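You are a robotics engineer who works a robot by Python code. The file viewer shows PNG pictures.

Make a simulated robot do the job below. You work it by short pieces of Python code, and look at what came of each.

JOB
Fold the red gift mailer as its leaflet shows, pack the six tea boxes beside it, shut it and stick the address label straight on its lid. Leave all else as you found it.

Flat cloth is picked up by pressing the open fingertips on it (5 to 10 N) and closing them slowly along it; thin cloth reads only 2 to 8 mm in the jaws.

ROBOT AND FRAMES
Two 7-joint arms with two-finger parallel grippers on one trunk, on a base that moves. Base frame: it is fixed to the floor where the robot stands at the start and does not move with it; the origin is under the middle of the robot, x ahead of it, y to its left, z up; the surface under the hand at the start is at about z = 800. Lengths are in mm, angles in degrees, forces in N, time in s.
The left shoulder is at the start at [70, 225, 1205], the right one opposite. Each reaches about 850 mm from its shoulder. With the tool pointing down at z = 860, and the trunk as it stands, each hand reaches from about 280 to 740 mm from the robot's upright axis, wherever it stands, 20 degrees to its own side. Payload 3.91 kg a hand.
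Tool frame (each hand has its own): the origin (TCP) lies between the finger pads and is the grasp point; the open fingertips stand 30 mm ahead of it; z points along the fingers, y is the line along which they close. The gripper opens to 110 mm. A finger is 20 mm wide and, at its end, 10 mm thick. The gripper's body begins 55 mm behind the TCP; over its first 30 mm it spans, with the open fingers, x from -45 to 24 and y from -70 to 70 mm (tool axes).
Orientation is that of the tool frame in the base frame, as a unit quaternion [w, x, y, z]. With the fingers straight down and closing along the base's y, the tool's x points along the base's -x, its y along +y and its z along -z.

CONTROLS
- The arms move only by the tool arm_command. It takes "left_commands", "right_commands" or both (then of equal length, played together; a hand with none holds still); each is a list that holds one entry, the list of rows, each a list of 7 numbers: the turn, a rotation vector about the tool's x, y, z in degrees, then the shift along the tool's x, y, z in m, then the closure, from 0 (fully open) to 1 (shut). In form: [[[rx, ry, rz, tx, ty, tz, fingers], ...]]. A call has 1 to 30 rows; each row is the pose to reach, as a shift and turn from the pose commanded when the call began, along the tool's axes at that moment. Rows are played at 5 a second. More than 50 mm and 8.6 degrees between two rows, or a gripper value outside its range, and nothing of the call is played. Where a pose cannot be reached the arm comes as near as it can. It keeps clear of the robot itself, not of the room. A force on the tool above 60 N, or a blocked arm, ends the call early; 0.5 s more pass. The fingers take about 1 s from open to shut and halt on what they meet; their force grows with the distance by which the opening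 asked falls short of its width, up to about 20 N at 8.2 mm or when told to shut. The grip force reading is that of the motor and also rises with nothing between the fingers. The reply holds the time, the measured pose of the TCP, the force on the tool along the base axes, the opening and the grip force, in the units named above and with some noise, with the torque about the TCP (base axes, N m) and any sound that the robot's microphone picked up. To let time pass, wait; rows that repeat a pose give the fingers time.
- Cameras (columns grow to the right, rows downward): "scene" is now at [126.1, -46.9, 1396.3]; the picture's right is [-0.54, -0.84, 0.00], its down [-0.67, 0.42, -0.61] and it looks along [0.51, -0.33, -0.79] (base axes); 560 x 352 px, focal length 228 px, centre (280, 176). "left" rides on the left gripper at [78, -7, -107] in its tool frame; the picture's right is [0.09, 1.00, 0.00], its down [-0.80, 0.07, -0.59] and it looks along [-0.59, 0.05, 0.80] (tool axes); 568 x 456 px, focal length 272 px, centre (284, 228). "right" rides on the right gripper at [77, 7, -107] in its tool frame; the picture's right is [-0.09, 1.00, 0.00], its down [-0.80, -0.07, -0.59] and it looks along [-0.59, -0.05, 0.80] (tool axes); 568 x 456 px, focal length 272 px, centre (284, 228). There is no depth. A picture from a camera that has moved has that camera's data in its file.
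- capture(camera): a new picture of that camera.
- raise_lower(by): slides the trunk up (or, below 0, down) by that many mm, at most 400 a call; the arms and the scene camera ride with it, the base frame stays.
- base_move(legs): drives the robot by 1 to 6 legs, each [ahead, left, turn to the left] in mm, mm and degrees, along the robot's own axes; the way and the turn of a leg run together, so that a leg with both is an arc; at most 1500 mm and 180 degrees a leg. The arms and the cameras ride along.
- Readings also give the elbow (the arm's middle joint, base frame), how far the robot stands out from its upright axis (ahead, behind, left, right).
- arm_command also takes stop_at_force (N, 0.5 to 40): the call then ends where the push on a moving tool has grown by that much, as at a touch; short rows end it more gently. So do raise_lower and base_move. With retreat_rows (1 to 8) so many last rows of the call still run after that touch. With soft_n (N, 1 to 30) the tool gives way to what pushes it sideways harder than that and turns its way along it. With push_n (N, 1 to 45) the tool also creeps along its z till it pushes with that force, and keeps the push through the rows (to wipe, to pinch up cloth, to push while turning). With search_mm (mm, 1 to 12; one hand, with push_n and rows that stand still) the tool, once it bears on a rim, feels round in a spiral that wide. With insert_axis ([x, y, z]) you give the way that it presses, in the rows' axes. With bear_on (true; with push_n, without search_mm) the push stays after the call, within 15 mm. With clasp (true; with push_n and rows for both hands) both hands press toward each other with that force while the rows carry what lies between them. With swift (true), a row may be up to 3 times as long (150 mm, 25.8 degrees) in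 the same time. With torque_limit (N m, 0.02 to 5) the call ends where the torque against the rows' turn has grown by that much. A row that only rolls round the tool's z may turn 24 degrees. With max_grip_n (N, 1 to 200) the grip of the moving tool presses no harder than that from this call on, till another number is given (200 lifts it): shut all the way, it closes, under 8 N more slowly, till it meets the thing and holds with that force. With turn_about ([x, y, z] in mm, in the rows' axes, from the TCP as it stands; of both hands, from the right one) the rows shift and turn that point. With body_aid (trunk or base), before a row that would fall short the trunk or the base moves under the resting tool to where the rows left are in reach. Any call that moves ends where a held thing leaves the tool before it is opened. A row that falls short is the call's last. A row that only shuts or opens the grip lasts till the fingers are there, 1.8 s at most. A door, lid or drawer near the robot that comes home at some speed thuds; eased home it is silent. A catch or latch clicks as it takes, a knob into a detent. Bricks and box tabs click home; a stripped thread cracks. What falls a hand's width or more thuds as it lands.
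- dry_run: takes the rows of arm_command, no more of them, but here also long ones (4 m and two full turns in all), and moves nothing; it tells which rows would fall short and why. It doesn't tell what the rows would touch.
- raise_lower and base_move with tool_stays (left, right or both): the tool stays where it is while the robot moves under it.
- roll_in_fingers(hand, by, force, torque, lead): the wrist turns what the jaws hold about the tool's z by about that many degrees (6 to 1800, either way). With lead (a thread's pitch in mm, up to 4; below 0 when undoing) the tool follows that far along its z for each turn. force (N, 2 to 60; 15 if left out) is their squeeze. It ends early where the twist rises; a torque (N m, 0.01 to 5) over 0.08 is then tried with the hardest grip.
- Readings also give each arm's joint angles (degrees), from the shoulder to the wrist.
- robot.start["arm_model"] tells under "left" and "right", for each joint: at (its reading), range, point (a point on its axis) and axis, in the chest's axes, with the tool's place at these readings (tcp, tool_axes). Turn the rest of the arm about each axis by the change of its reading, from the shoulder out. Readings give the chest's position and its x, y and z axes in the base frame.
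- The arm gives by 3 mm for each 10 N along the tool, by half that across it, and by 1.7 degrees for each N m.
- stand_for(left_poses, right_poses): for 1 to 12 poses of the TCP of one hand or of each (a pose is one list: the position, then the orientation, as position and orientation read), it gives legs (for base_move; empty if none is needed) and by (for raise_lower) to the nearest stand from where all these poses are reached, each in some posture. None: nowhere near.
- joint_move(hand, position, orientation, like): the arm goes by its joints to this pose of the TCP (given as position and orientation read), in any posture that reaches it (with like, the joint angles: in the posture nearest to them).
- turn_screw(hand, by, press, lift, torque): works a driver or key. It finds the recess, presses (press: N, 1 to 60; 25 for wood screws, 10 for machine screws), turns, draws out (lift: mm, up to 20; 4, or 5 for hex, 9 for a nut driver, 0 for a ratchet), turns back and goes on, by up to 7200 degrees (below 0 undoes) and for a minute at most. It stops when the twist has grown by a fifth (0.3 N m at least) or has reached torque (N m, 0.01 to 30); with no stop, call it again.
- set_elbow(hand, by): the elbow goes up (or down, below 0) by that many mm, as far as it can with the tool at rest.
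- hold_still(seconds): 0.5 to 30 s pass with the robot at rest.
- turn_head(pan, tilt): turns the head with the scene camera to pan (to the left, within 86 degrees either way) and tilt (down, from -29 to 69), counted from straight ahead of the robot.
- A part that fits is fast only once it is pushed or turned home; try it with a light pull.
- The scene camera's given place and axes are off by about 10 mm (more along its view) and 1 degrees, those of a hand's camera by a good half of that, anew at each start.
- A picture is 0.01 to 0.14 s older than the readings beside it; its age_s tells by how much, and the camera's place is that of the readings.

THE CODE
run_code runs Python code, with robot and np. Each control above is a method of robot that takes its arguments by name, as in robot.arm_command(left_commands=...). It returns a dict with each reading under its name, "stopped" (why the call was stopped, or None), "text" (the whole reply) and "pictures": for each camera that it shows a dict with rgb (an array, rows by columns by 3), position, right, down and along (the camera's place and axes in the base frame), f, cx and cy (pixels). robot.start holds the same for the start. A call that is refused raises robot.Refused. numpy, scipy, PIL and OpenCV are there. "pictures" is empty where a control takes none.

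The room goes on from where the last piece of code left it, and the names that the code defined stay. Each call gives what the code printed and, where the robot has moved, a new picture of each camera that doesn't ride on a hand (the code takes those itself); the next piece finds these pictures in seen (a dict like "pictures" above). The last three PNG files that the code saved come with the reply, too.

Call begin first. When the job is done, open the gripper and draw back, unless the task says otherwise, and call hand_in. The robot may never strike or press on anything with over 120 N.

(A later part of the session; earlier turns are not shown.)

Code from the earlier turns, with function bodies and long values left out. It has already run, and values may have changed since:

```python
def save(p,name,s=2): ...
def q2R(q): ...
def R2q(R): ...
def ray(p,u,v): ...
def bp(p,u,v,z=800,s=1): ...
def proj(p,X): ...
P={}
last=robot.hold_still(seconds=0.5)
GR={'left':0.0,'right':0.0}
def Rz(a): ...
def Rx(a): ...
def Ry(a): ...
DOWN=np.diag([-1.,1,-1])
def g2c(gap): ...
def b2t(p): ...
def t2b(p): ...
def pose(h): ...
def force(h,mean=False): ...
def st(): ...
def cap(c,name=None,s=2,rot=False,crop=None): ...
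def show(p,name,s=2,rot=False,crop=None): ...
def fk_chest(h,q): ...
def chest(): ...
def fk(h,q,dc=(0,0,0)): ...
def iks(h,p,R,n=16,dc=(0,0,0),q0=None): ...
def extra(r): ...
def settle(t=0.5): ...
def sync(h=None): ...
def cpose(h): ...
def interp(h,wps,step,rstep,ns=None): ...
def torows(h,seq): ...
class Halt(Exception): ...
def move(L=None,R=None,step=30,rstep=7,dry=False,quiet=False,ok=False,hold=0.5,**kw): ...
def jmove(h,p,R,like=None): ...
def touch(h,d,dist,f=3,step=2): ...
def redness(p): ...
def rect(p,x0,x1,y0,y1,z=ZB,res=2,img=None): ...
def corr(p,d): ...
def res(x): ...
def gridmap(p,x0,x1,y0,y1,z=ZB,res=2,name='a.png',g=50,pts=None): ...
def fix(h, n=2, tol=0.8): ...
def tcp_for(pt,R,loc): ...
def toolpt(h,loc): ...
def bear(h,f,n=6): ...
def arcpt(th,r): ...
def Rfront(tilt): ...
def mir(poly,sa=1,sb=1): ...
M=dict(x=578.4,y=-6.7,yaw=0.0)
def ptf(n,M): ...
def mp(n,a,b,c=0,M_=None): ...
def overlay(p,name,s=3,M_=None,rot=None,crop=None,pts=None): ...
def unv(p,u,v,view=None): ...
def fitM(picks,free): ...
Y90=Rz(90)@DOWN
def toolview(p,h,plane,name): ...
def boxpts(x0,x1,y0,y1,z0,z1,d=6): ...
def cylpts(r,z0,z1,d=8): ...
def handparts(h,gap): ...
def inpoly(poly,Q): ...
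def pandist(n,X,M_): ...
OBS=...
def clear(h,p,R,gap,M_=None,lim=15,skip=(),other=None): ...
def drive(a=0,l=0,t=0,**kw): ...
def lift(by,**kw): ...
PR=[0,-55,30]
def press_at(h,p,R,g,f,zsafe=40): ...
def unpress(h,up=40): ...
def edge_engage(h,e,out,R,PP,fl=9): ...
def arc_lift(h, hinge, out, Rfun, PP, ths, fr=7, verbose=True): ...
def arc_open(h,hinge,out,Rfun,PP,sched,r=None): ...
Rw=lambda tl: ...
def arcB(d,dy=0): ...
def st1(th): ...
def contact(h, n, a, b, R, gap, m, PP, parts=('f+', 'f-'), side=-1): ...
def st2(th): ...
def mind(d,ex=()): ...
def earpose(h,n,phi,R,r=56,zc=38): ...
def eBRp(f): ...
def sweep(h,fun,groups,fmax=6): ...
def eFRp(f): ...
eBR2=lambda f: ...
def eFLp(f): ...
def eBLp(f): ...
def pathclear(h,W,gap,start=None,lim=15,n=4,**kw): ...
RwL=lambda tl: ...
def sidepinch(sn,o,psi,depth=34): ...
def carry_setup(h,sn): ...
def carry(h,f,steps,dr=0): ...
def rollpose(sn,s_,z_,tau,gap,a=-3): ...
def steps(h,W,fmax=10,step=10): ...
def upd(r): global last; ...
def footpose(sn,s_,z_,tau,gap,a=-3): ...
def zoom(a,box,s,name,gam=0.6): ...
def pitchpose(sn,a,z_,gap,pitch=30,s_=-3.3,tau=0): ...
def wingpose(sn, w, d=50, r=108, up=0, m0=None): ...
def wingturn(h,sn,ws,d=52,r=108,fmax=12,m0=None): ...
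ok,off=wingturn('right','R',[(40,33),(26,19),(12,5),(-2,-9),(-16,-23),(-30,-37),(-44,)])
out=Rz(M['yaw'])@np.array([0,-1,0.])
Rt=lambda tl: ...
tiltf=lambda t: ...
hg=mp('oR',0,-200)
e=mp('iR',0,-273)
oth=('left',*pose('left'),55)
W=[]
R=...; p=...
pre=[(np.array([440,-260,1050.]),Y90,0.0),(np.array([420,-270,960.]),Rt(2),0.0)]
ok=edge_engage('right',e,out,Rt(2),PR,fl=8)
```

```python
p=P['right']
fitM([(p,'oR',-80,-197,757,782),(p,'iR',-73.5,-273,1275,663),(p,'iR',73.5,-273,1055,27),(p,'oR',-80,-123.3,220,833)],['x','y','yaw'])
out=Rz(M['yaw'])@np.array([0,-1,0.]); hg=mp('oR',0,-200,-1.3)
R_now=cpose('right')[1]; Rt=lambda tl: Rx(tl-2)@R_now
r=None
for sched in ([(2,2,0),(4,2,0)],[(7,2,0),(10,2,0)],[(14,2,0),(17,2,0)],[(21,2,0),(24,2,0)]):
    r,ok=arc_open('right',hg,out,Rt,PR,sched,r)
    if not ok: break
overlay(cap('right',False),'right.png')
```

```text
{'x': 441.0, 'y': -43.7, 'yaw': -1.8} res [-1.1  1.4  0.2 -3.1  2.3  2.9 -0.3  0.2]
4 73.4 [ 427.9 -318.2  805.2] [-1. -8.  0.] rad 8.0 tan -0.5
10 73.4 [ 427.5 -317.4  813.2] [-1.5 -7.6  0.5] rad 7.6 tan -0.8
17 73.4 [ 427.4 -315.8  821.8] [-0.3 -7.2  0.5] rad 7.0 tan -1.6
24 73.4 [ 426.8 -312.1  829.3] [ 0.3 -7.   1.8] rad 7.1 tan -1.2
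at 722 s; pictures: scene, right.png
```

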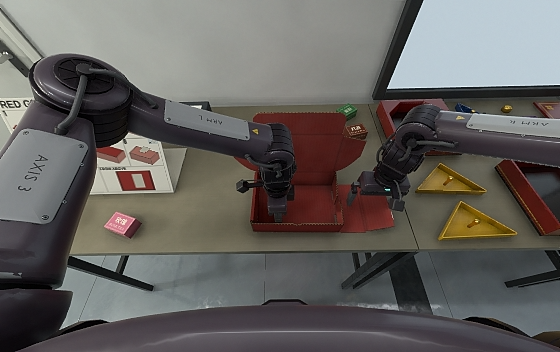

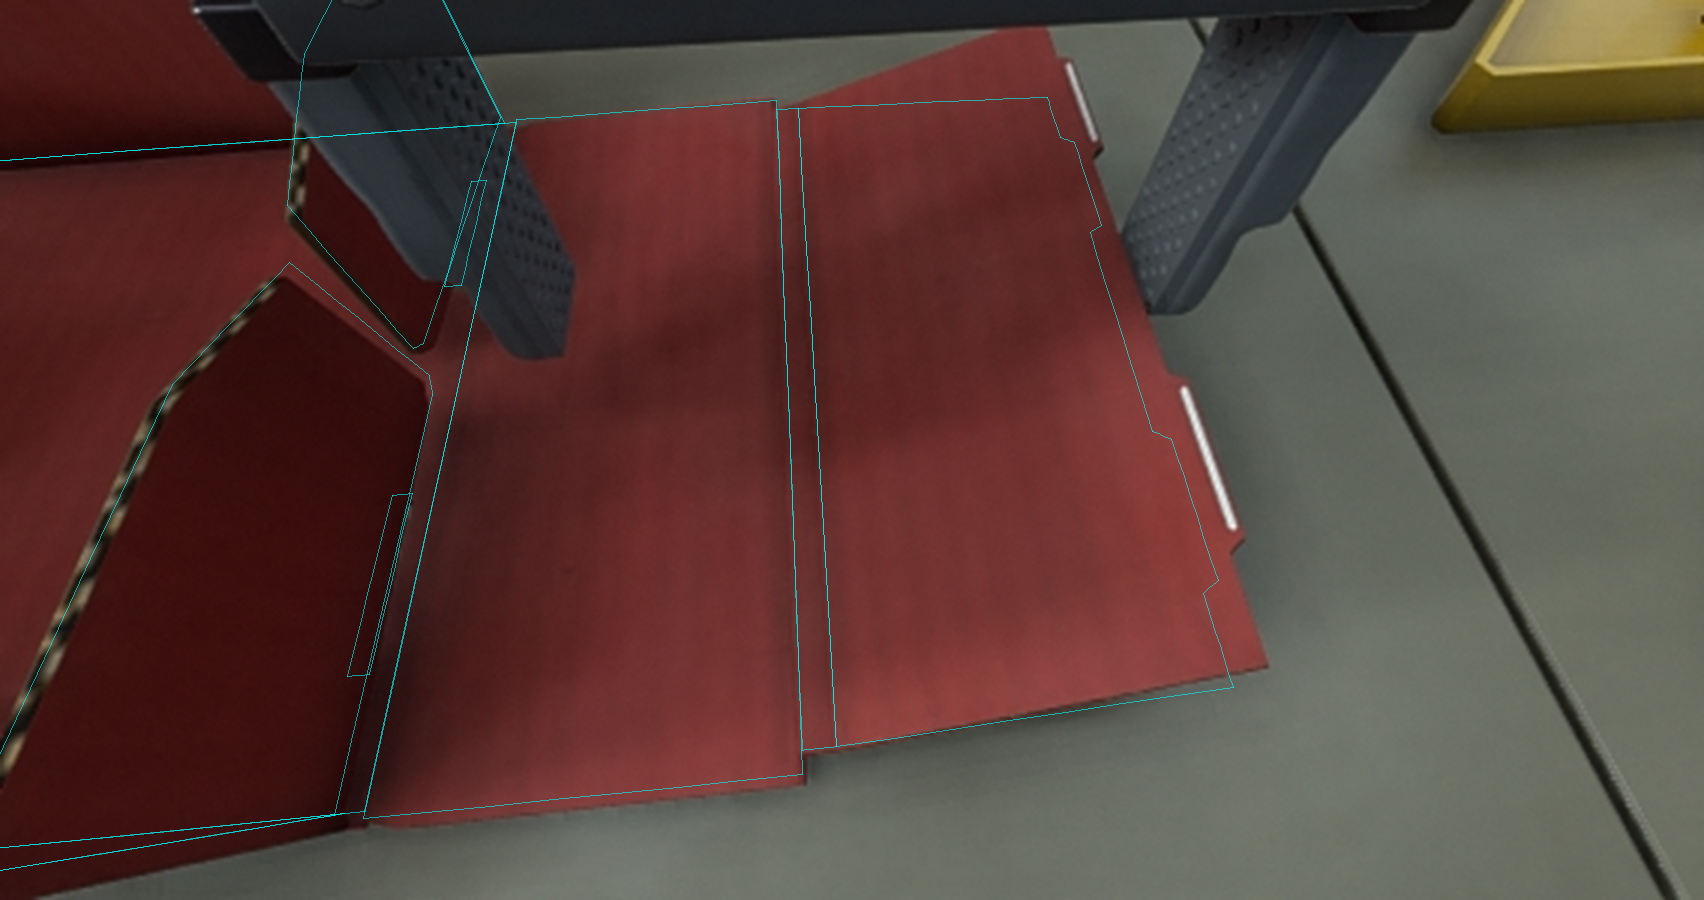

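```python
M['x']=440.3
ok=arc_lift('right',hg,out,lambda t:Rt(tiltf(t)),PR,[29,34,40,46,52,58,64,70,76,82,88,94,100,105],fr=6.5); print(ok)
overlay(cap('right',False),'right.png')
```

```text
29 73.4 [ 427.4 -309.8  837.1] [-0.4 -6.3  1.7] rad 6.3 tan -1.5
34 73.3 [ 427.3 -306.2  841.8] [-0.1 -6.4  2. ] rad 6.4 tan -1.9
40 73.3 [ 428.5 -301.9  847.5] [-0.5 -5.6  2. ] rad 5.6 tan -2.1
46 73.0 [ 430.3 -293.6  853.4] [-0.4 -3.8  1.4] rad 3.6 tan -1.8
52 72.3 [ 430.4 -287.3  858.1] [-0.7 -2.6  0.6] rad 2.1 tan -1.7
58 71.3 [ 429.5 -280.5  859.7] [ 0.4 -2.1  0.5] rad 1.5 tan -1.5
64 70.3 [ 430.4 -274.6  862.6] [-0.3 -2.4  0.9] rad 1.8 tan -1.7
70 69.3 [ 430.  -266.5  865.9] [-0.1 -1.4  0.4] rad 0.9 tan -1.2
76 68.3 [ 429.5 -258.6  865.7] [-0.2 -2.2  1.1] rad 1.6 tan -1.9
82 67.3 [ 430.3 -252.8  868.1] [ 0.3 -2.4  0.8] rad 1.1 tan -2.2
88 66.3 [ 429.9 -243.6  867.4] [-0.2 -2.6  1.1] rad 1.2 tan -2.5
94 65.3 [ 430.3 -237.5  866.9] [ 1.  -2.6  1.1] rad 0.9 tan -2.7
100 64.3 [ 430.2 -230.4  864.7] [-0.3 -2.6  1.2] rad 0.8 tan -2.7
105 63.3 [ 431.  -225.9  861.5] [ 0.1 -2.3  0.5] rad -0.1 tan -2.3
True
at 737 s; pictures: scene, right.png
```

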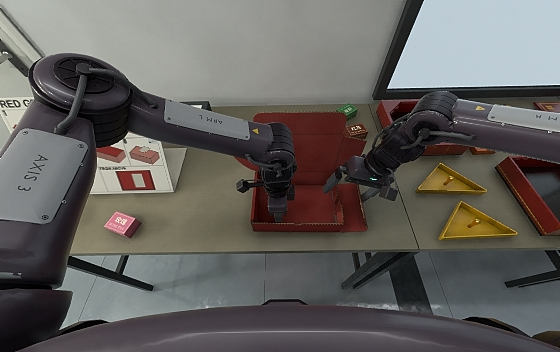

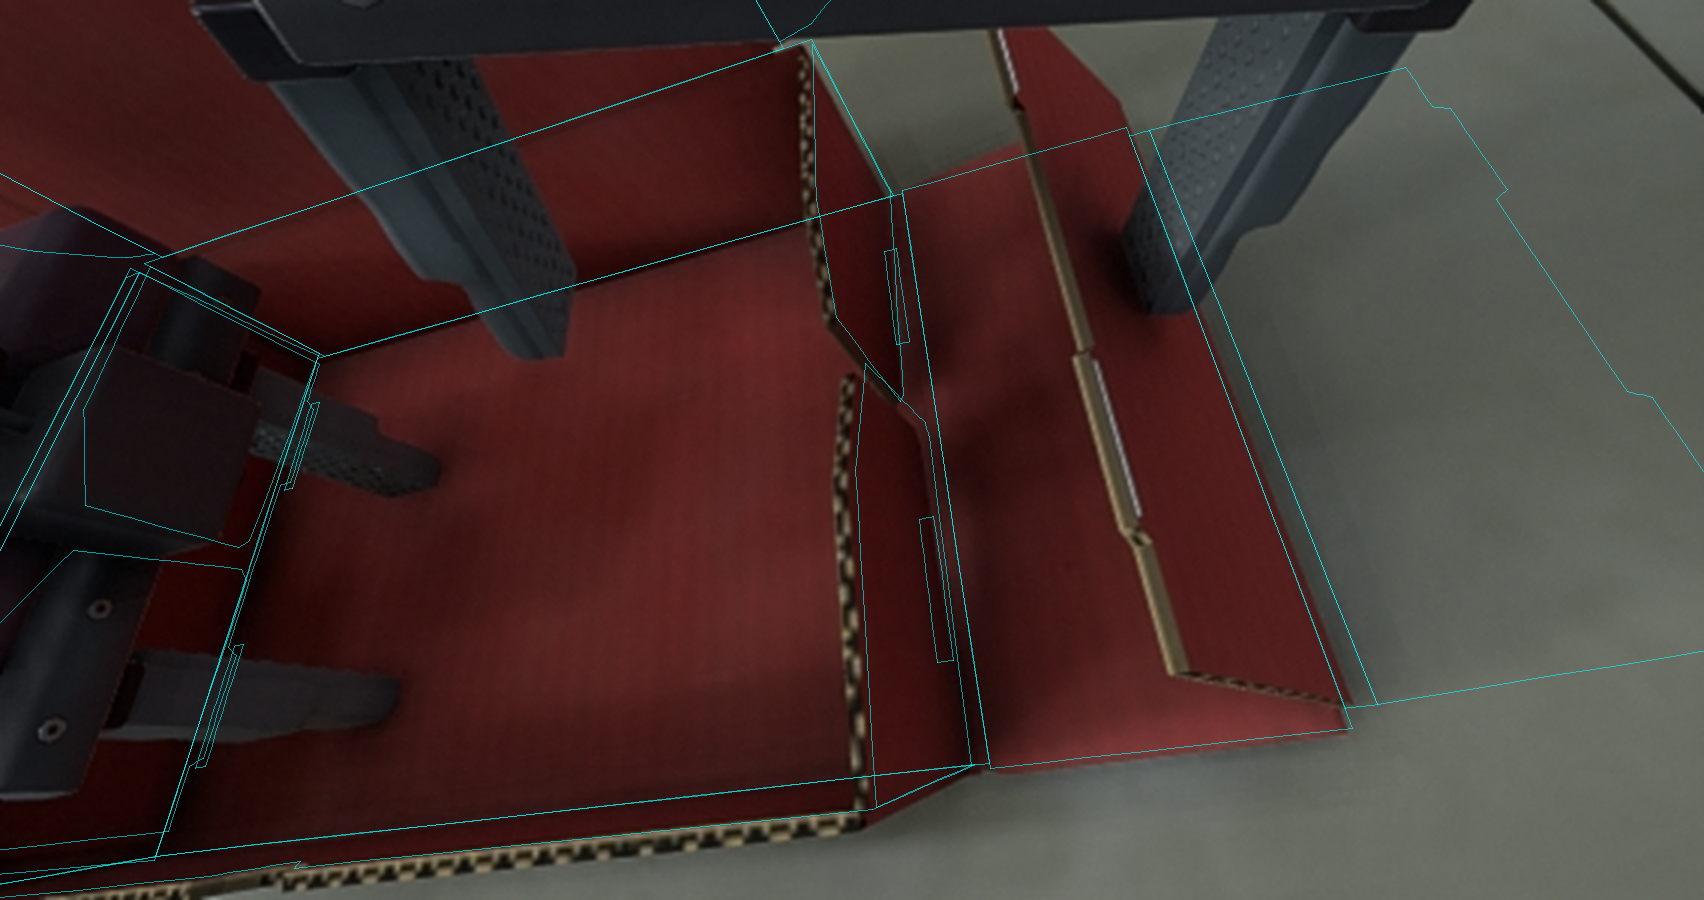

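```python
def arcpt(t,r,tl):
    R=Rt(tl); c=toolpt('right',PR); side=np.cross([0,0,1.],out); h2=hg+side*((c-hg)@side)
    return tcp_for(h2+out*r*np.cos(np.radians(t))+np.array([0,0,r*np.sin(np.radians(t))]),R,PR),R
move(R=[arcpt(t,64,20) for t in (98,90,82,74,66,58)]+[arcpt(50,72,20),arcpt(50,95,20)],quiet=True); print(force('right',True))
M.update(sR=30,iR=30)
overlay(cap('right',False),'right.png')
```

```text
[ 0.2 -0.4  0.4]
at 740 s; pictures: scene, right.png
```

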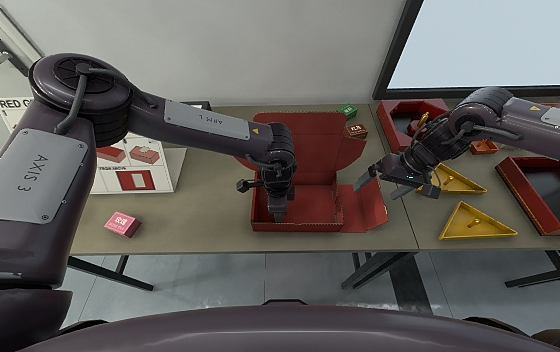

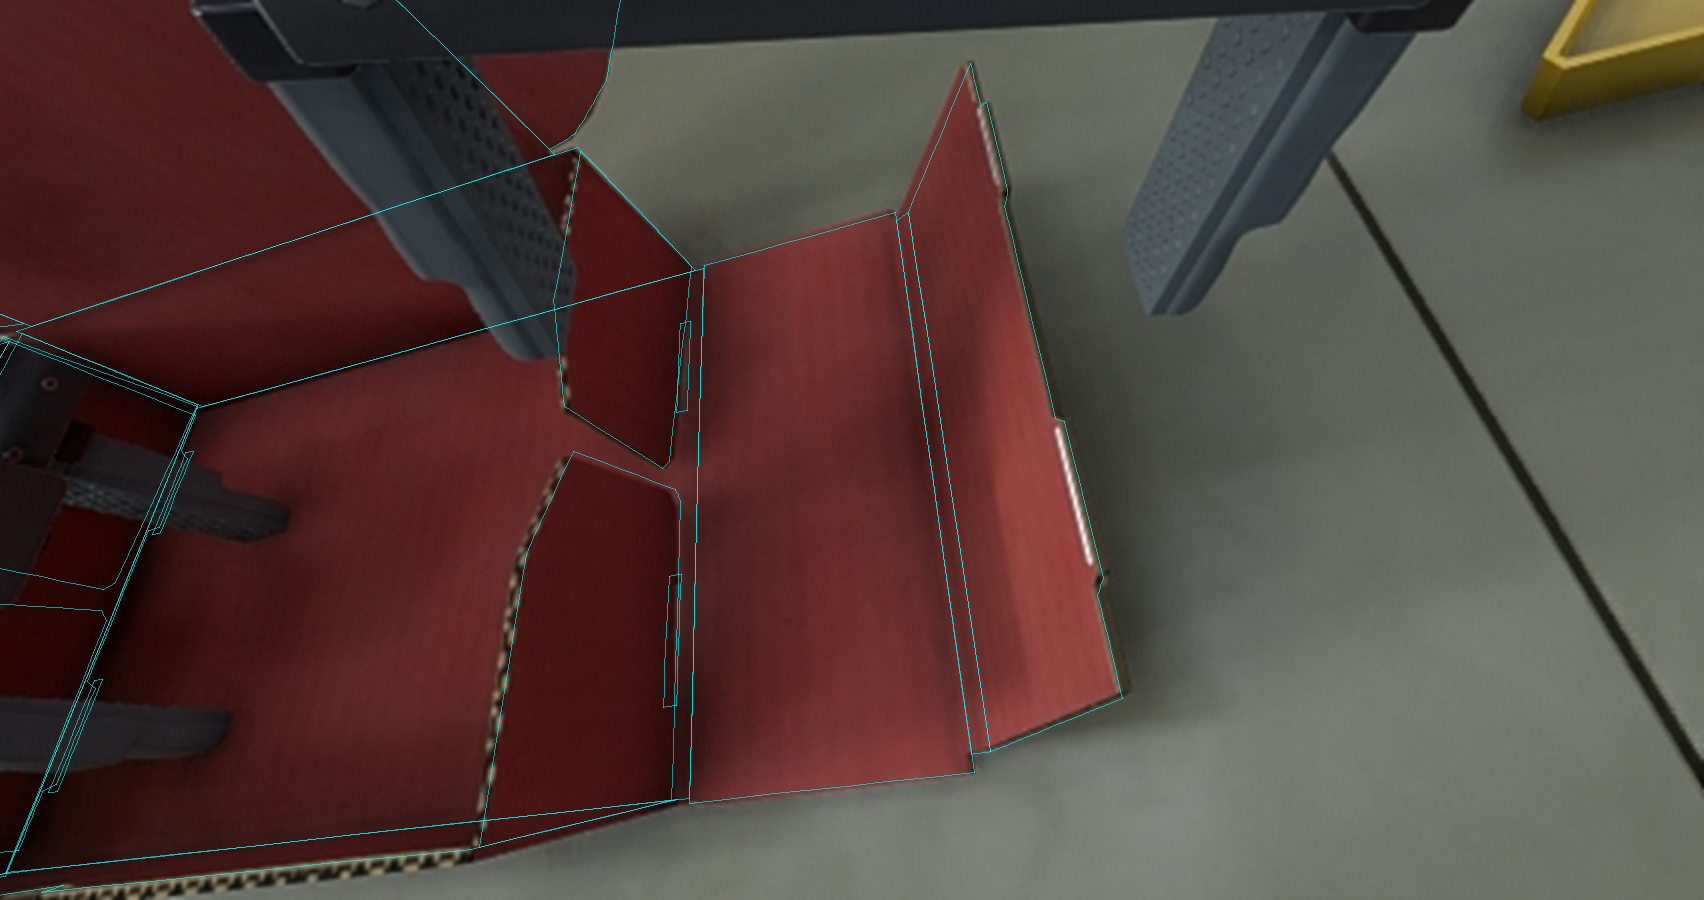

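```python
p,R,m=sidepinch('R',0,59)
pre=p-R[:,2]*50
oth=('left',*pose('left'),55)
print(pathclear('right',[(pre,R)],110,other=oth), clear('right',p,R,30,m,other=oth))
move(R=[(pre,R,g2c(30))],quiet=True); fix('right')
move(R=[(p,R)],step=8,stop_at_force=3,quiet=True); fix('right')
move(R=[(p,R,1.0)]*3,max_grip_n=10,quiet=True); st()
f=carry_setup('right','R')
for o in (30,60,87):
    pp,RR,_=f(o,0.42*o); mm=dict(M,oR=o,sR=(59+0.42*o-o)/2,iR=(59+0.42*o-o)/2)
    print(o,pp,clear('right',pp,RR,3,mm,skip=('iR',),other=oth))
move(R=[f(o,0.42*o)[:2] for o in (15,30,45,60,75,87)],dry=True)
```

```text
{} {'f+:iR': 13.7, 'f-:iR': 13.7}
  off target right [ 3.2 -0.7 -2. ] 1.0 F [ 0.   0.1 -0.2]
  off target right [-1.4  2.6  0.4] 0.4 F [ 0.   0.3 -0.1]
  off target right [-3.1 -1.2  0.2] 0.3 F [-0. -0.  0.]
  off target right [ 1.8  0.2 -0.9] 0.3 F [0.1 0.1 0. ]
  left [426.   10.9 833. ] z [   0.   -0. -100.] F [-0.6  2.1 22.6] gap 54.9 gf 0.2 q [  96.    8. -124.   92.  -57.    5.   84.]
  right [ 429.3 -281.1  861.9] z [  2.  52. -86.] F [-0.7  3.7  0.3] gap 2.5 gf 10.5 q [  90.   71. -115.  100.  -48.   22.  122.]
30 [ 430.6 -256.8  908.2] {}
60 [ 432.  -212.8  940.4] {}
87 [ 433.6 -163.5  950.8] {}
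dry: every row is in reach
at 751 s; pictures: scene
```

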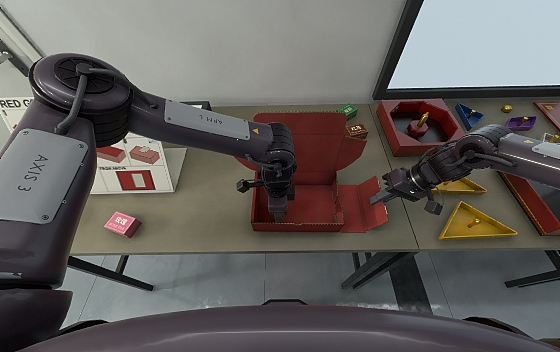

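```python
ok,dr=carry('right',f,[(o,0.42*o) for o in (6,13,20,28,36,44,52,60,68,75,81,86)],dr=-0.7); print(ok,dr)
M.update(oR=86,sR=5,iR=4)
overlay(cap('right',False),'right.png')
```

```text
6 2.52 -0.7 [-1.2  0.4 -0.5] rad -0.4 2.5
13 5.46 -0.8 [-0.8  0.8 -1.7] rad -1.2 2.5
20 8.4 -1.1 [-0.8  0.2 -2.7] rad -1.1 2.5
28 11.76 -1.4 [-1.4  1.1 -2.7] rad -2.2 2.5
36 15.12 -1.9 [-1.3 -0.1 -2.4] rad -1.3 2.5
44 18.48 -2.2 [-2.6 -1.2 -1.9] rad -0.4 2.5
52 21.84 -2.3 [-0.9 -0.2 -3.8] rad -2.8 2.5
60 25.2 -3.0 [-0.3  0.9 -6.2] rad -5.8 2.5
68 28.56 -4.5 [-1.7 -2.3 -0.2] rad 0.7 2.8
75 31.5 -4.3 [-2.2 -2.4  2.6] rad 3.2 2.8
81 34.019999999999996 -3.5 [-3.5 -2.1 -0.9] rad -0.6 2.8
86 36.12 -3.7 [-3.8 -2.4  2. ] rad 2.2 2.8
True -3.103250188358965
at 765 s; pictures: scene, right.png
```

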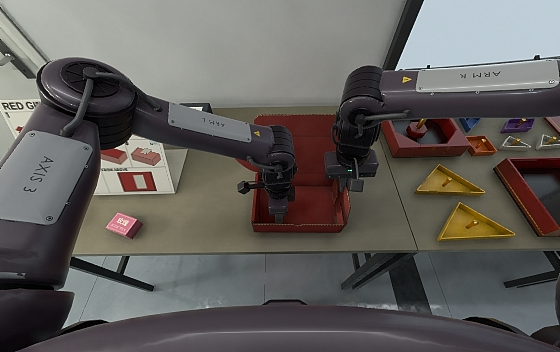

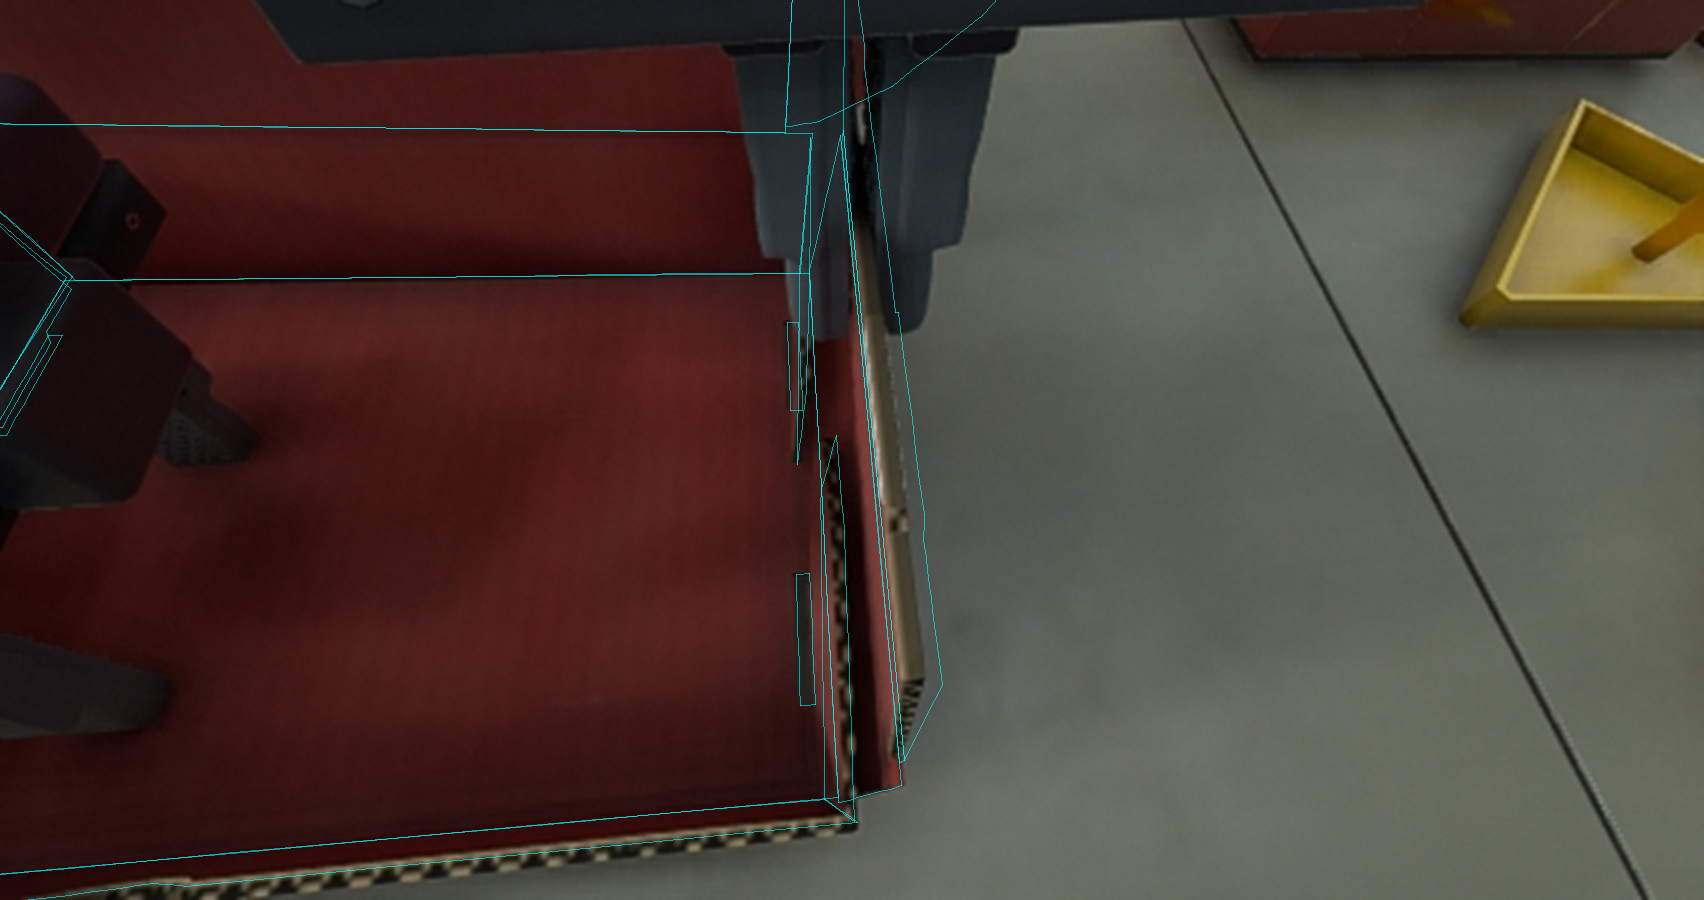

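```python
ok,dr=carry('right',f,[(78,34),(70,32),(62,30),(55,28),(49,26)],dr=-3.3)
p,R=cpose('right')
move(R=[(p,R,g2c(30))]*2,max_grip_n=200,quiet=True)
move(R=[(p-R[:,2]*55,R)],quiet=True)
M.update(oR=48,sR=18,iR=18)
overlay(cap('right',False),'right.png')
print(OBS)
oth=('left',*pose('left'),55)
p1,R1=cpose('right')
Wp=[rollpose('R',110,130,30,60),rollpose('R',110,75,60,60),rollpose('R',95,48,72,60)]
print(pathclear('right',Wp,60,other=oth))
move(R=Wp+[rollpose('R',50,53,69,60),rollpose('R',5,58,66,60),rollpose('R',3,58,30,60),rollpose('R',3,58,0,60),rollpose('R',3,37,0,60)],dry=True)
```

```text
78 34 -3.3 [-3.6 -1.  -1. ] rad -0.8 2.5
70 32 -3.5 [-2.7 -1.1  0.7] rad 1.1 2.5
62 30 -3.2 [-2.2 -0.9 -0.8] rad -0.2 2.5
55 28 -3.3 [ 1.1 -0.2  0.3] rad 0.3 2.5
49 26 -3.2 [ 1.1 -0.8  1.8] rad 1.9 2.5
  off target right [2.3 1.5 1. ] 0.3 F [ 0.2 -0.1  0.1]
  off target right [-1.1 -0.3  1.9] 0.3 F [ 0.1 -0.2 -0.1]
{'brown': ((733, -280, 820), (31, 40, 20)), 'green': ((852, -270, 820), (48, 48, 20)), 'white': ((765, 203, 820), (42, 42, 20)), 'disp': ((825, 335, 835), (70, 62, 35)), 'tray': ((760, -530, 835), (140, 140, 35)), 'yel': ((420, -500, 815), (110, 95, 20)), 'pink': ((390, 460, 820), (40, 48, 20)), 'wall': ((1060, 0, 1000), (100, 2000, 600))}
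{'f+:iR': 12.1}
dry: every row is in reach
at 774 s; pictures: scene, right.png
```

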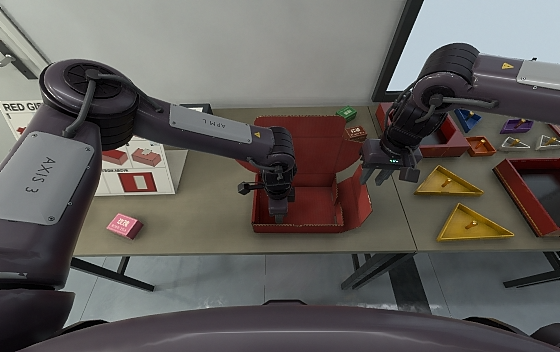

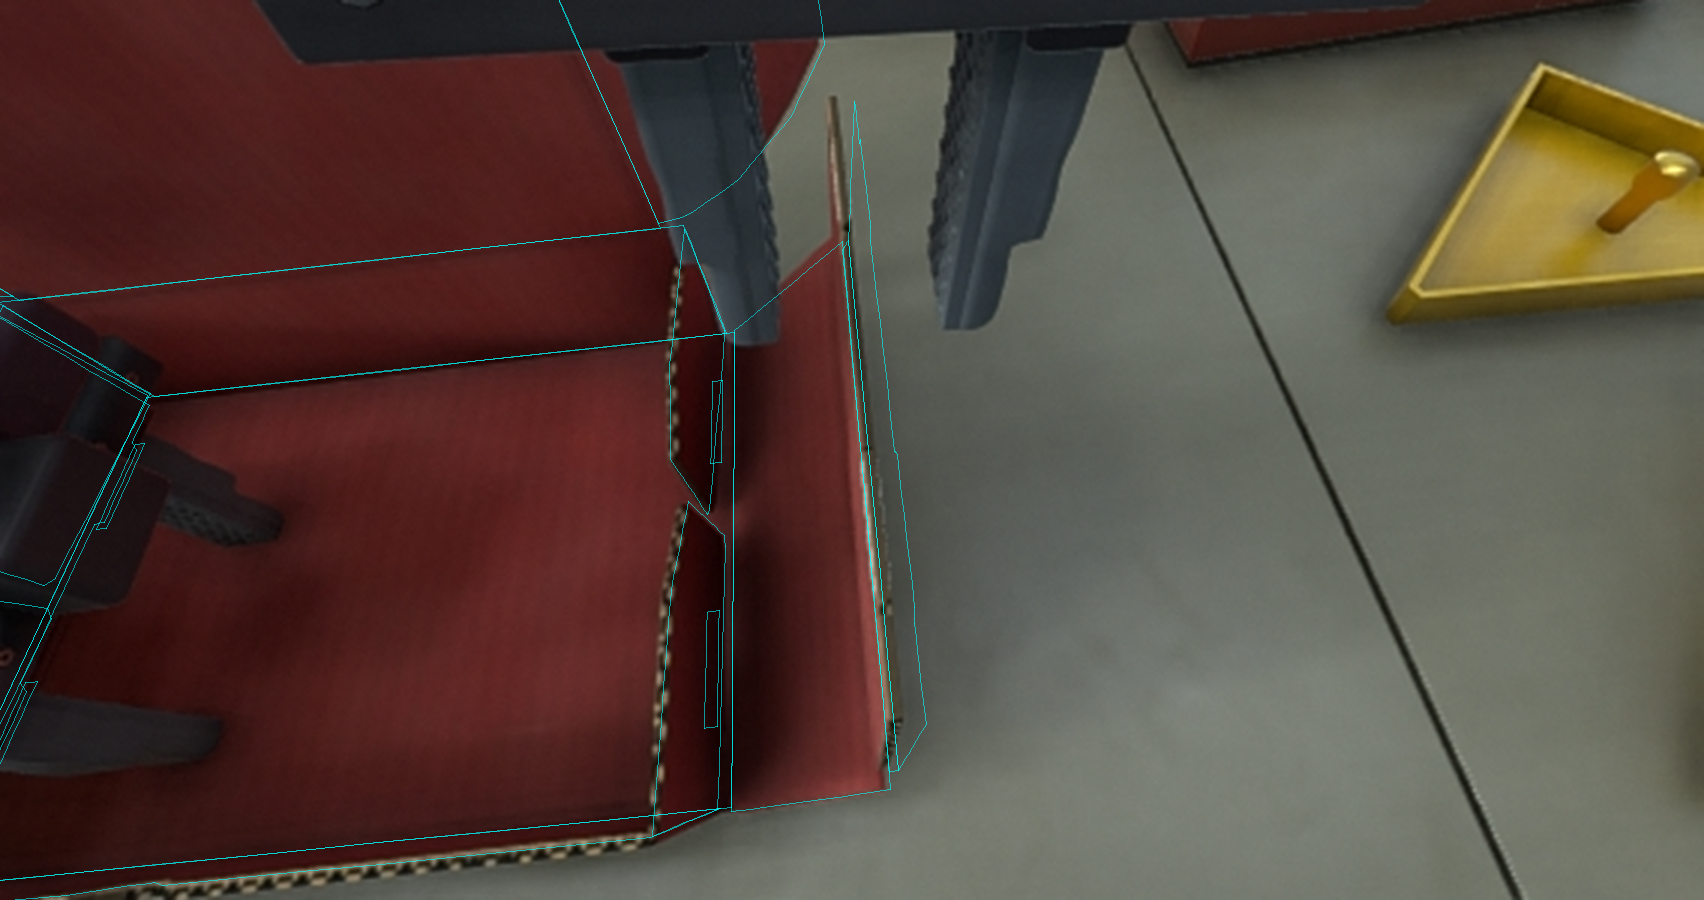

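```python
M.update(oR=49,sR=20,iR=19)
p1,R1=cpose('right')
move(R=[(p1+[0,-25,10],R1,g2c(60))]+Wp[:2],quiet=True); st(); print(b2t(last['right_elbow']) if 'right_elbow' in last else [k for k in last])
move(R=Wp[2:],step=10,quiet=True); fix('right'); st()
overlay(cap('right',False),'right.png'); cap('scene','scene.png',2)
```

```text
left [426.3   7.6 831.4] z [  -0.    0. -100.] F [-0.1  2.8 23.1] gap 54.9 gf 0.1 q [  95.    7. -124.   91.  -56.    4.   84.]
  right [ 429.6 -287.8  917.5] z [  3.  87. -50.] F [ 0.2 -0.2  0.1] gap 59.6 gf 0.0 q [  87.   76. -118.   92.  -33.   54.  121.]
[ 150.7 -514.4 1224.9]
  left [426.3   7.5 831.4] z [  -0.    0. -100.] F [-1.3  2.8 23.3] gap 54.9 gf 0.1 q [  94.    7. -124.   90.  -56.    4.   84.]
  right [ 428.6 -280.1  889.3] z [  3.  95. -31.] F [0.  0.3 0.5] gap 59.6 gf 0.2 q [  71.   71. -114.   83.  -12.   66.  128.]
at 780 s; pictures: scene, right.png, scene.png
```

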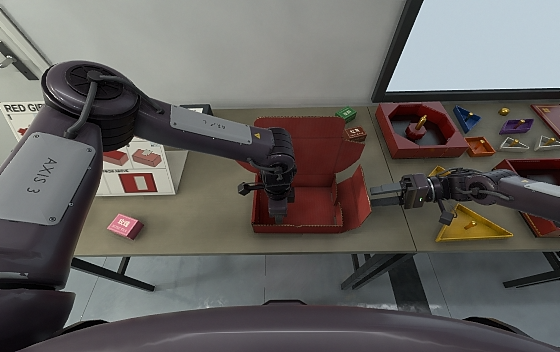

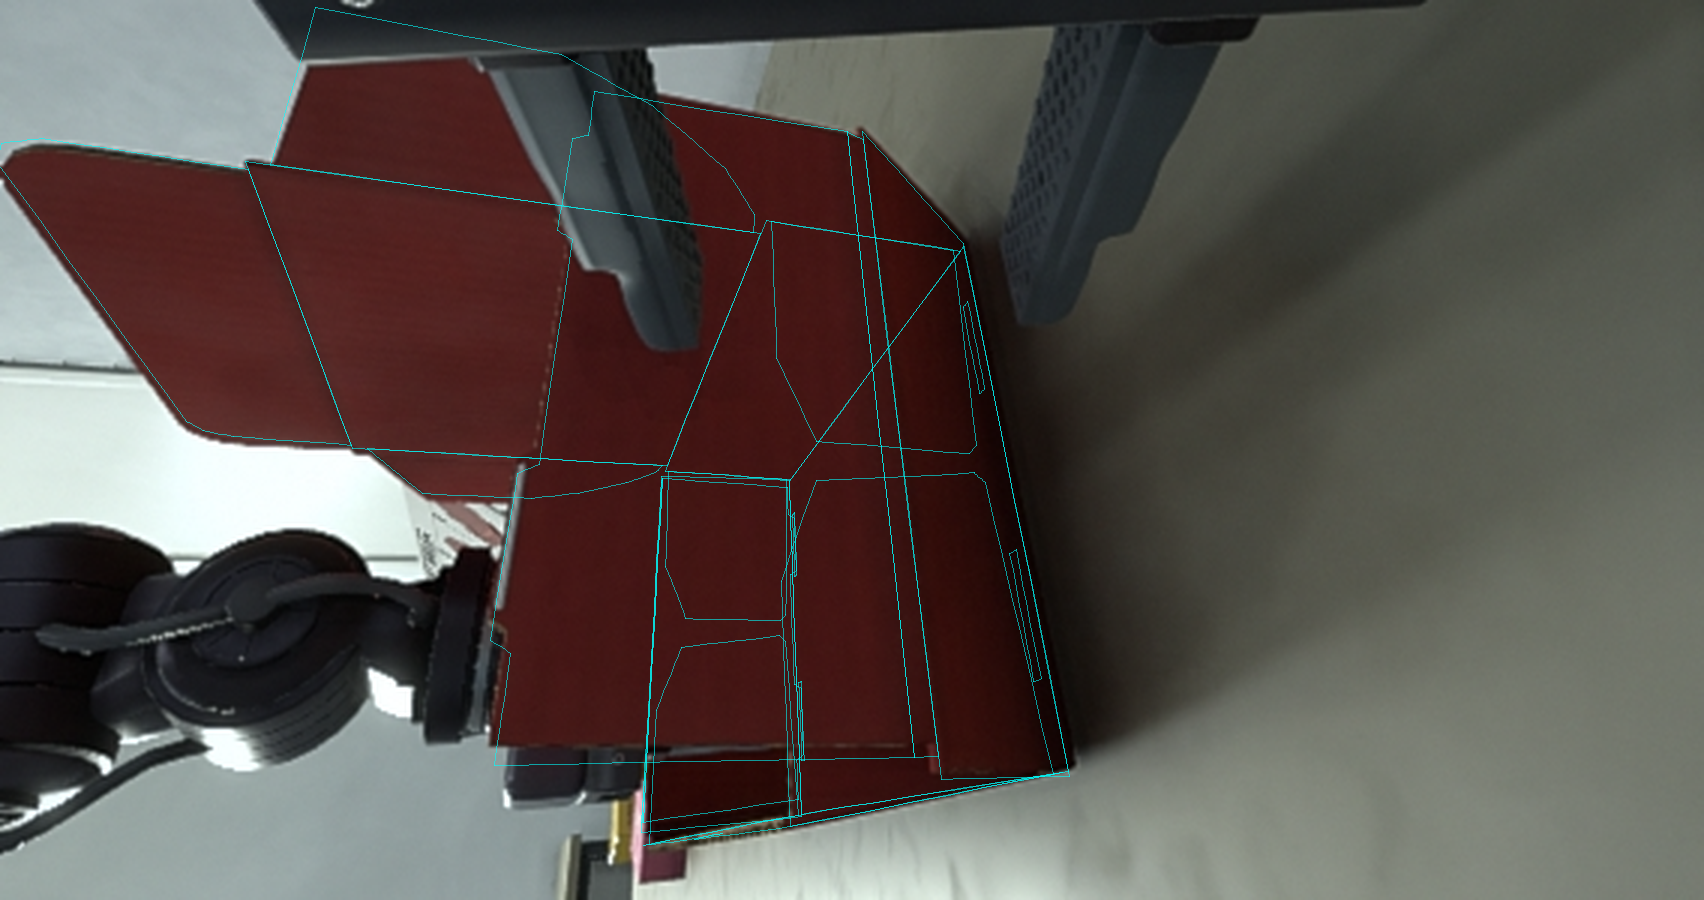

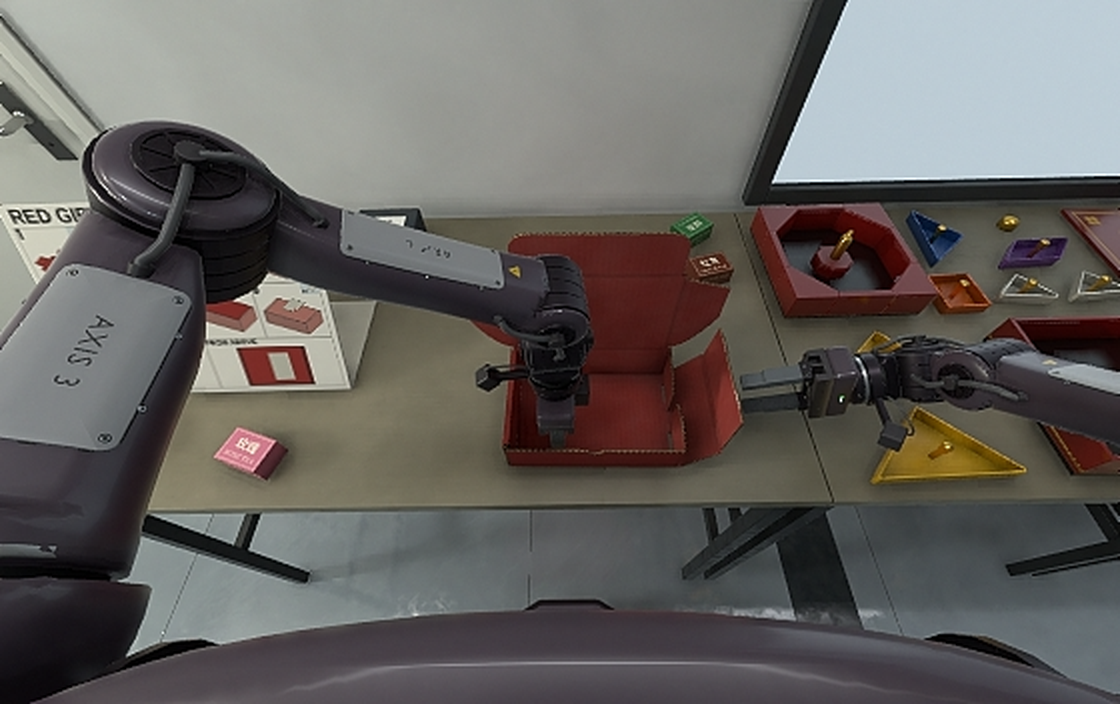

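```python
ok=steps('right',[rollpose('R',s_,z_,t_,60) for s_,z_,t_ in ((65,50,71),(45,53,70),(30,55,68),(16,57,67),(7,58,66))],fmax=9)
overlay(cap('right',False),'right.png')
```

```text
[-0.1 -0.4  0.2] [ 0.  -0.3  0. ] gap 59.7 0.1 
[-1.3  0.9  0.8] [-0.2 -0.2  0.4] gap 59.9 0.2 
[-1.1  3.  -0.2] [ 0.6 -0.2  0.5] gap 59.9 0.2 
[-0.9  1.9  0.9] [ 0.  -0.4  0.5] gap 59.8 0.2 
[-0.6  1.1  0.7] [ 0.1 -1.2 -0.3] gap 59.9 0.3
at 787 s; pictures: scene, right.png
```

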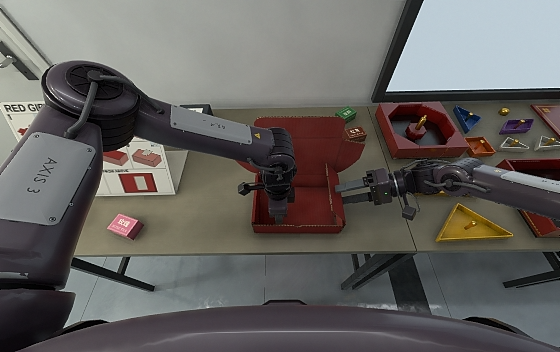

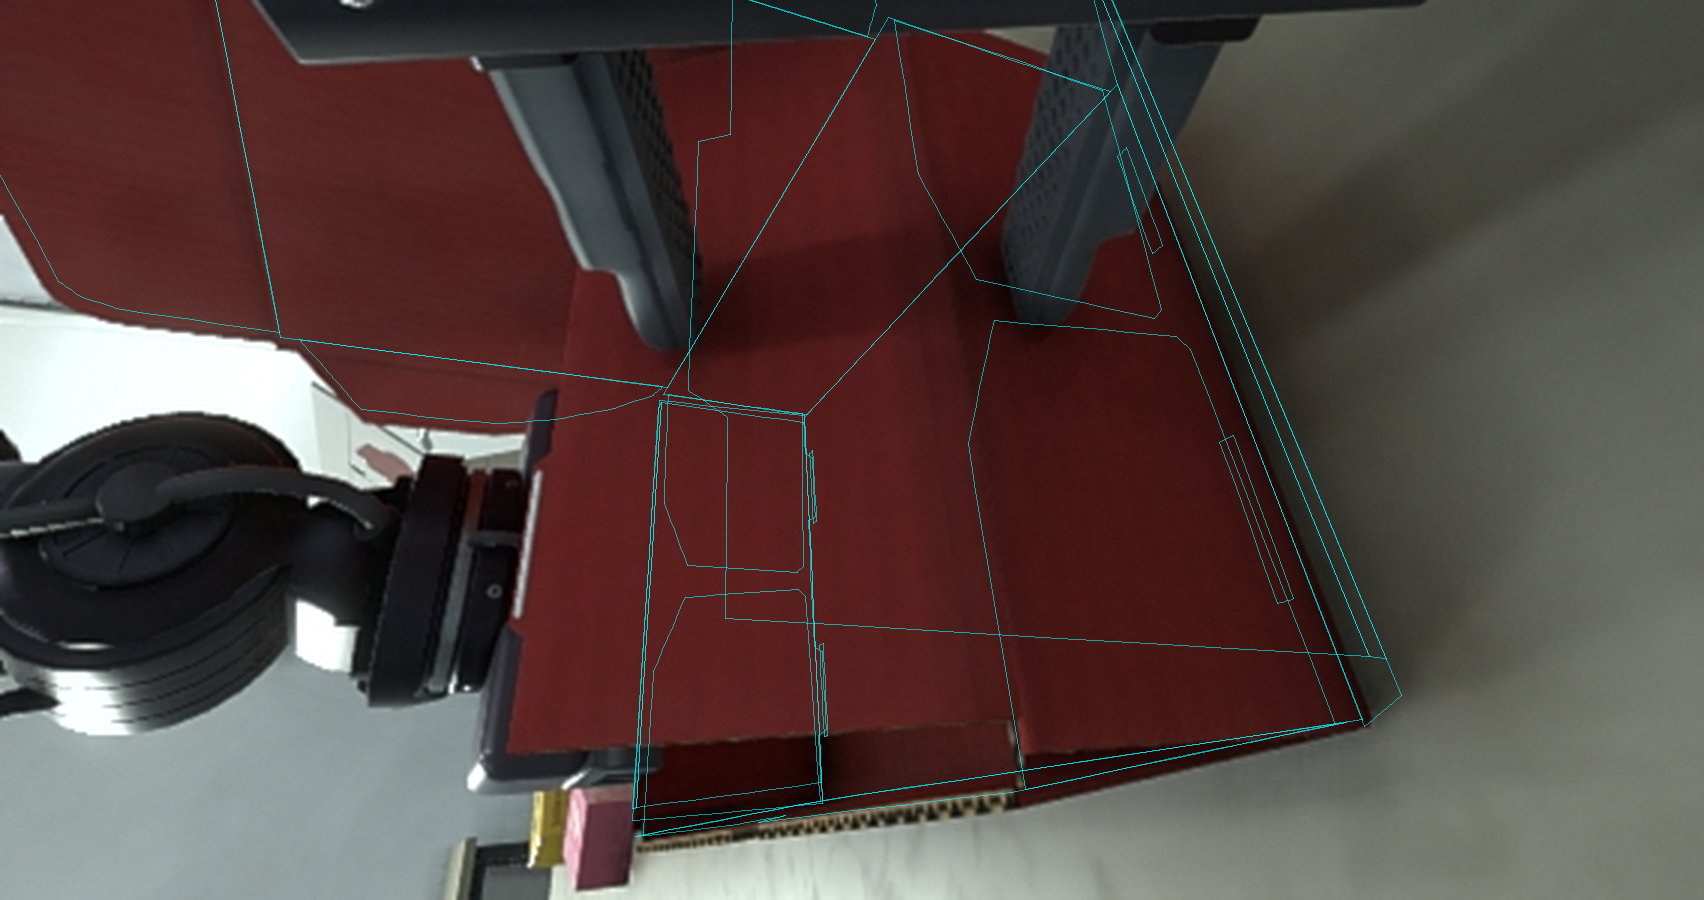

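```python
oth=('left',*pose('left'),55)
print(clear('right',*rollpose('R',3,37,0,60)[:2],60,dict(M,oR=90,sR=60,iR=70),skip=('oR','sR','iR'),other=oth))
ok=steps('right',[rollpose('R',s_,z_,t_,60) for s_,z_,t_ in ((6,58,56),(5,58,46),(5,58,36),(4.5,58,26),(4,58,16),(4,56,6),(4,52,0))],fmax=9)
M.update(oR=88,sR=50,iR=65)
overlay(cap('right',False),'right.png')
```

```text
{'f-:eFR': 1.4, 'f-:eBR': 7.8}
[0.4 2.4 1.4] [-0.4 -0.8  0.4] gap 59.8 0.5 
[-1.   2.5  0.7] [ 0.3 -0.3  0.3] gap 59.5 0.1 
[-0.5  2.6  0.5] [-0.1 -0.8  1.2] gap 59.8 0.2 
[-0.2  1.3  1.8] [-0.3 -1.1  1.6] gap 59.8 0.1 
[-1.6  1.2  1.8] [-0.7 -1.4  1. ] gap 60.5 0.2 
[-1.2  2.7  1.6] [ 0.6 -2.9  3.2] gap 60.5 1.1 
[0.9 1.9 2.4] [-0.5 -1.   2.6] gap 60.0 0.8
at 796 s; pictures: scene, right.png
```

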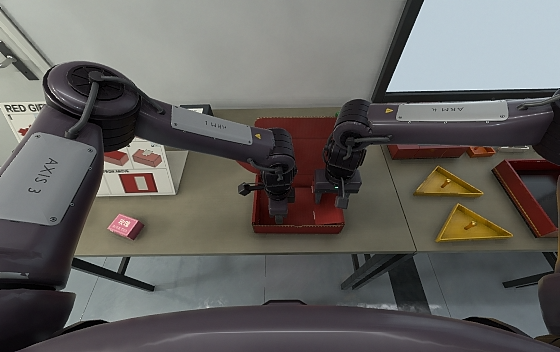

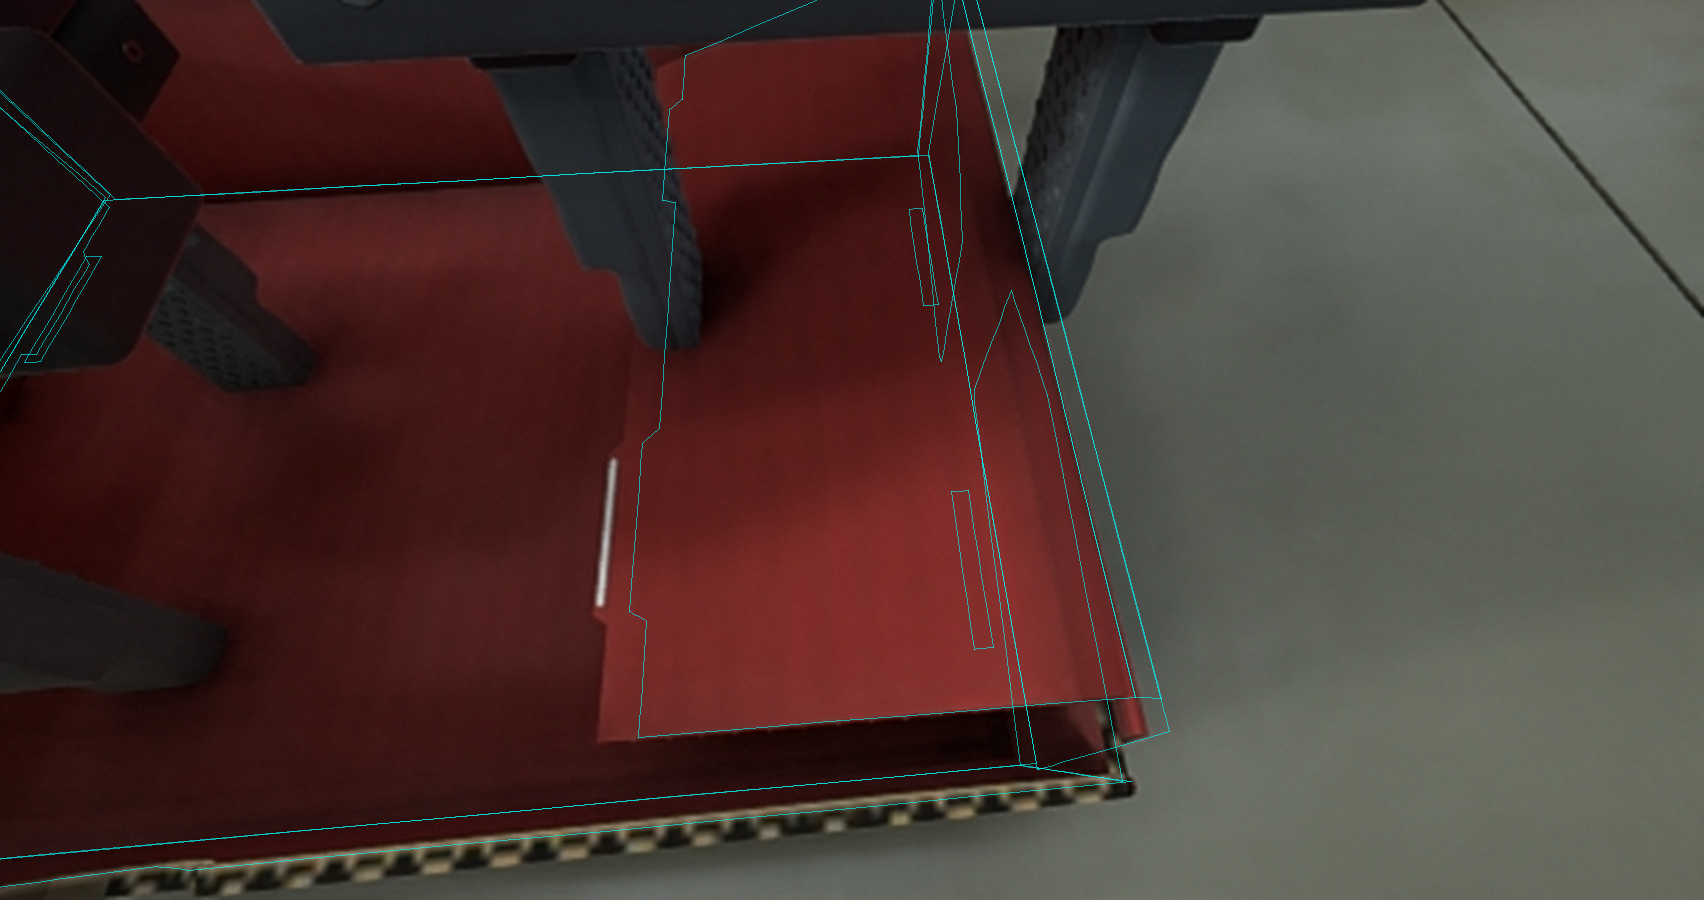

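```python
ok=steps('right',[rollpose('R',4,z_,0,g_) for z_,g_ in ((44,58),(37,52),(31,42),(26,32),(23,22),(22,15))],fmax=9)
M.update(oR=90,sR=65,iR=110)
overlay(cap('right',False),'right.png')
W=[pitchpose('R',10,25,16,12,-4.5),pitchpose('R',35,26,15,30,-4.5),pitchpose('R',35,12,10,30)]
move(R=W,dry=True)
```

```text
[-1.3  0.5  2.2] [-1.1  0.4  0.8] gap 58.9 0.6 
[-0.9  1.6  1.7] [ 0.7 -0.7  2. ] gap 52.8 1.2 
[-0.8  1.7  2.5] [-0.7 -1.3  0.9] gap 42.1 2.5 
  STOP: stopped in row 1 (right hand): the held thing left the tool; the commanded pose is now the measured one
Traceback (most recent call last):
  File "code105", line 1, in <module>
    ok=steps('right',[rollpose('R',4,z_,0,g_) for z_,g_ in ((44,58),(37,52),(31,42),(26,32),(23,22),(22,15))],fmax=9)
  File "code73", line 5, in steps
    move(**{h[0].upper():[w_]},quiet=True,hold=0,step=step); r=last; e=extra(r); settle(); F=force(h,True)
    ~~~~^^^^^^^^^^^^^^^^^^^^^^^^^^^^^^^^^^^^^^^^^^^^^^^^^^^
  File "code16", line 51, in move
    if bad and not ok and 'stop_at_force' not in kw: raise Halt(r['stopped'] or e)
                                                     ^^^^^^^^^^^^^^^^^^^^^^^^^^^^^
Halt: stopped in row 1 (right hand): the held thing left the tool; the commanded pose is now the measured one
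at 803 s; pictures: scene
```

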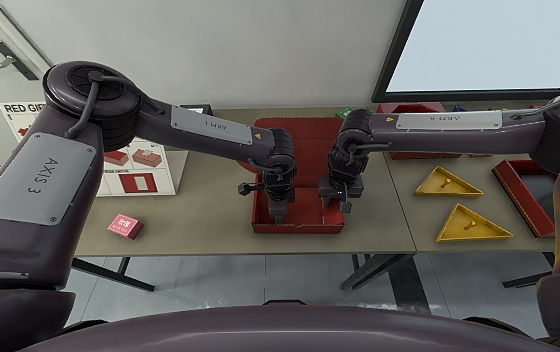

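```python
st(); print(GR); overlay(cap('right',False),'right.png')
```

```text
left [426.4   7.4 831.4] z [   0.    0. -100.] F [-1.1  2.9 22.9] gap 54.9 gf 0.0 q [  94.    7. -124.   90.  -56.    4.   84.]
  right [ 433.5 -152.2  860.6] z [  -1.   -0. -100.] F [-0.8 -2.6  0.2] gap 33.5 gf 3.1 q [  91.   35. -114.  101.  -67.   -4.  157.]
{'left': 0.5, 'right': 0.7090909090909091}
at 803 s; pictures: right.png
```

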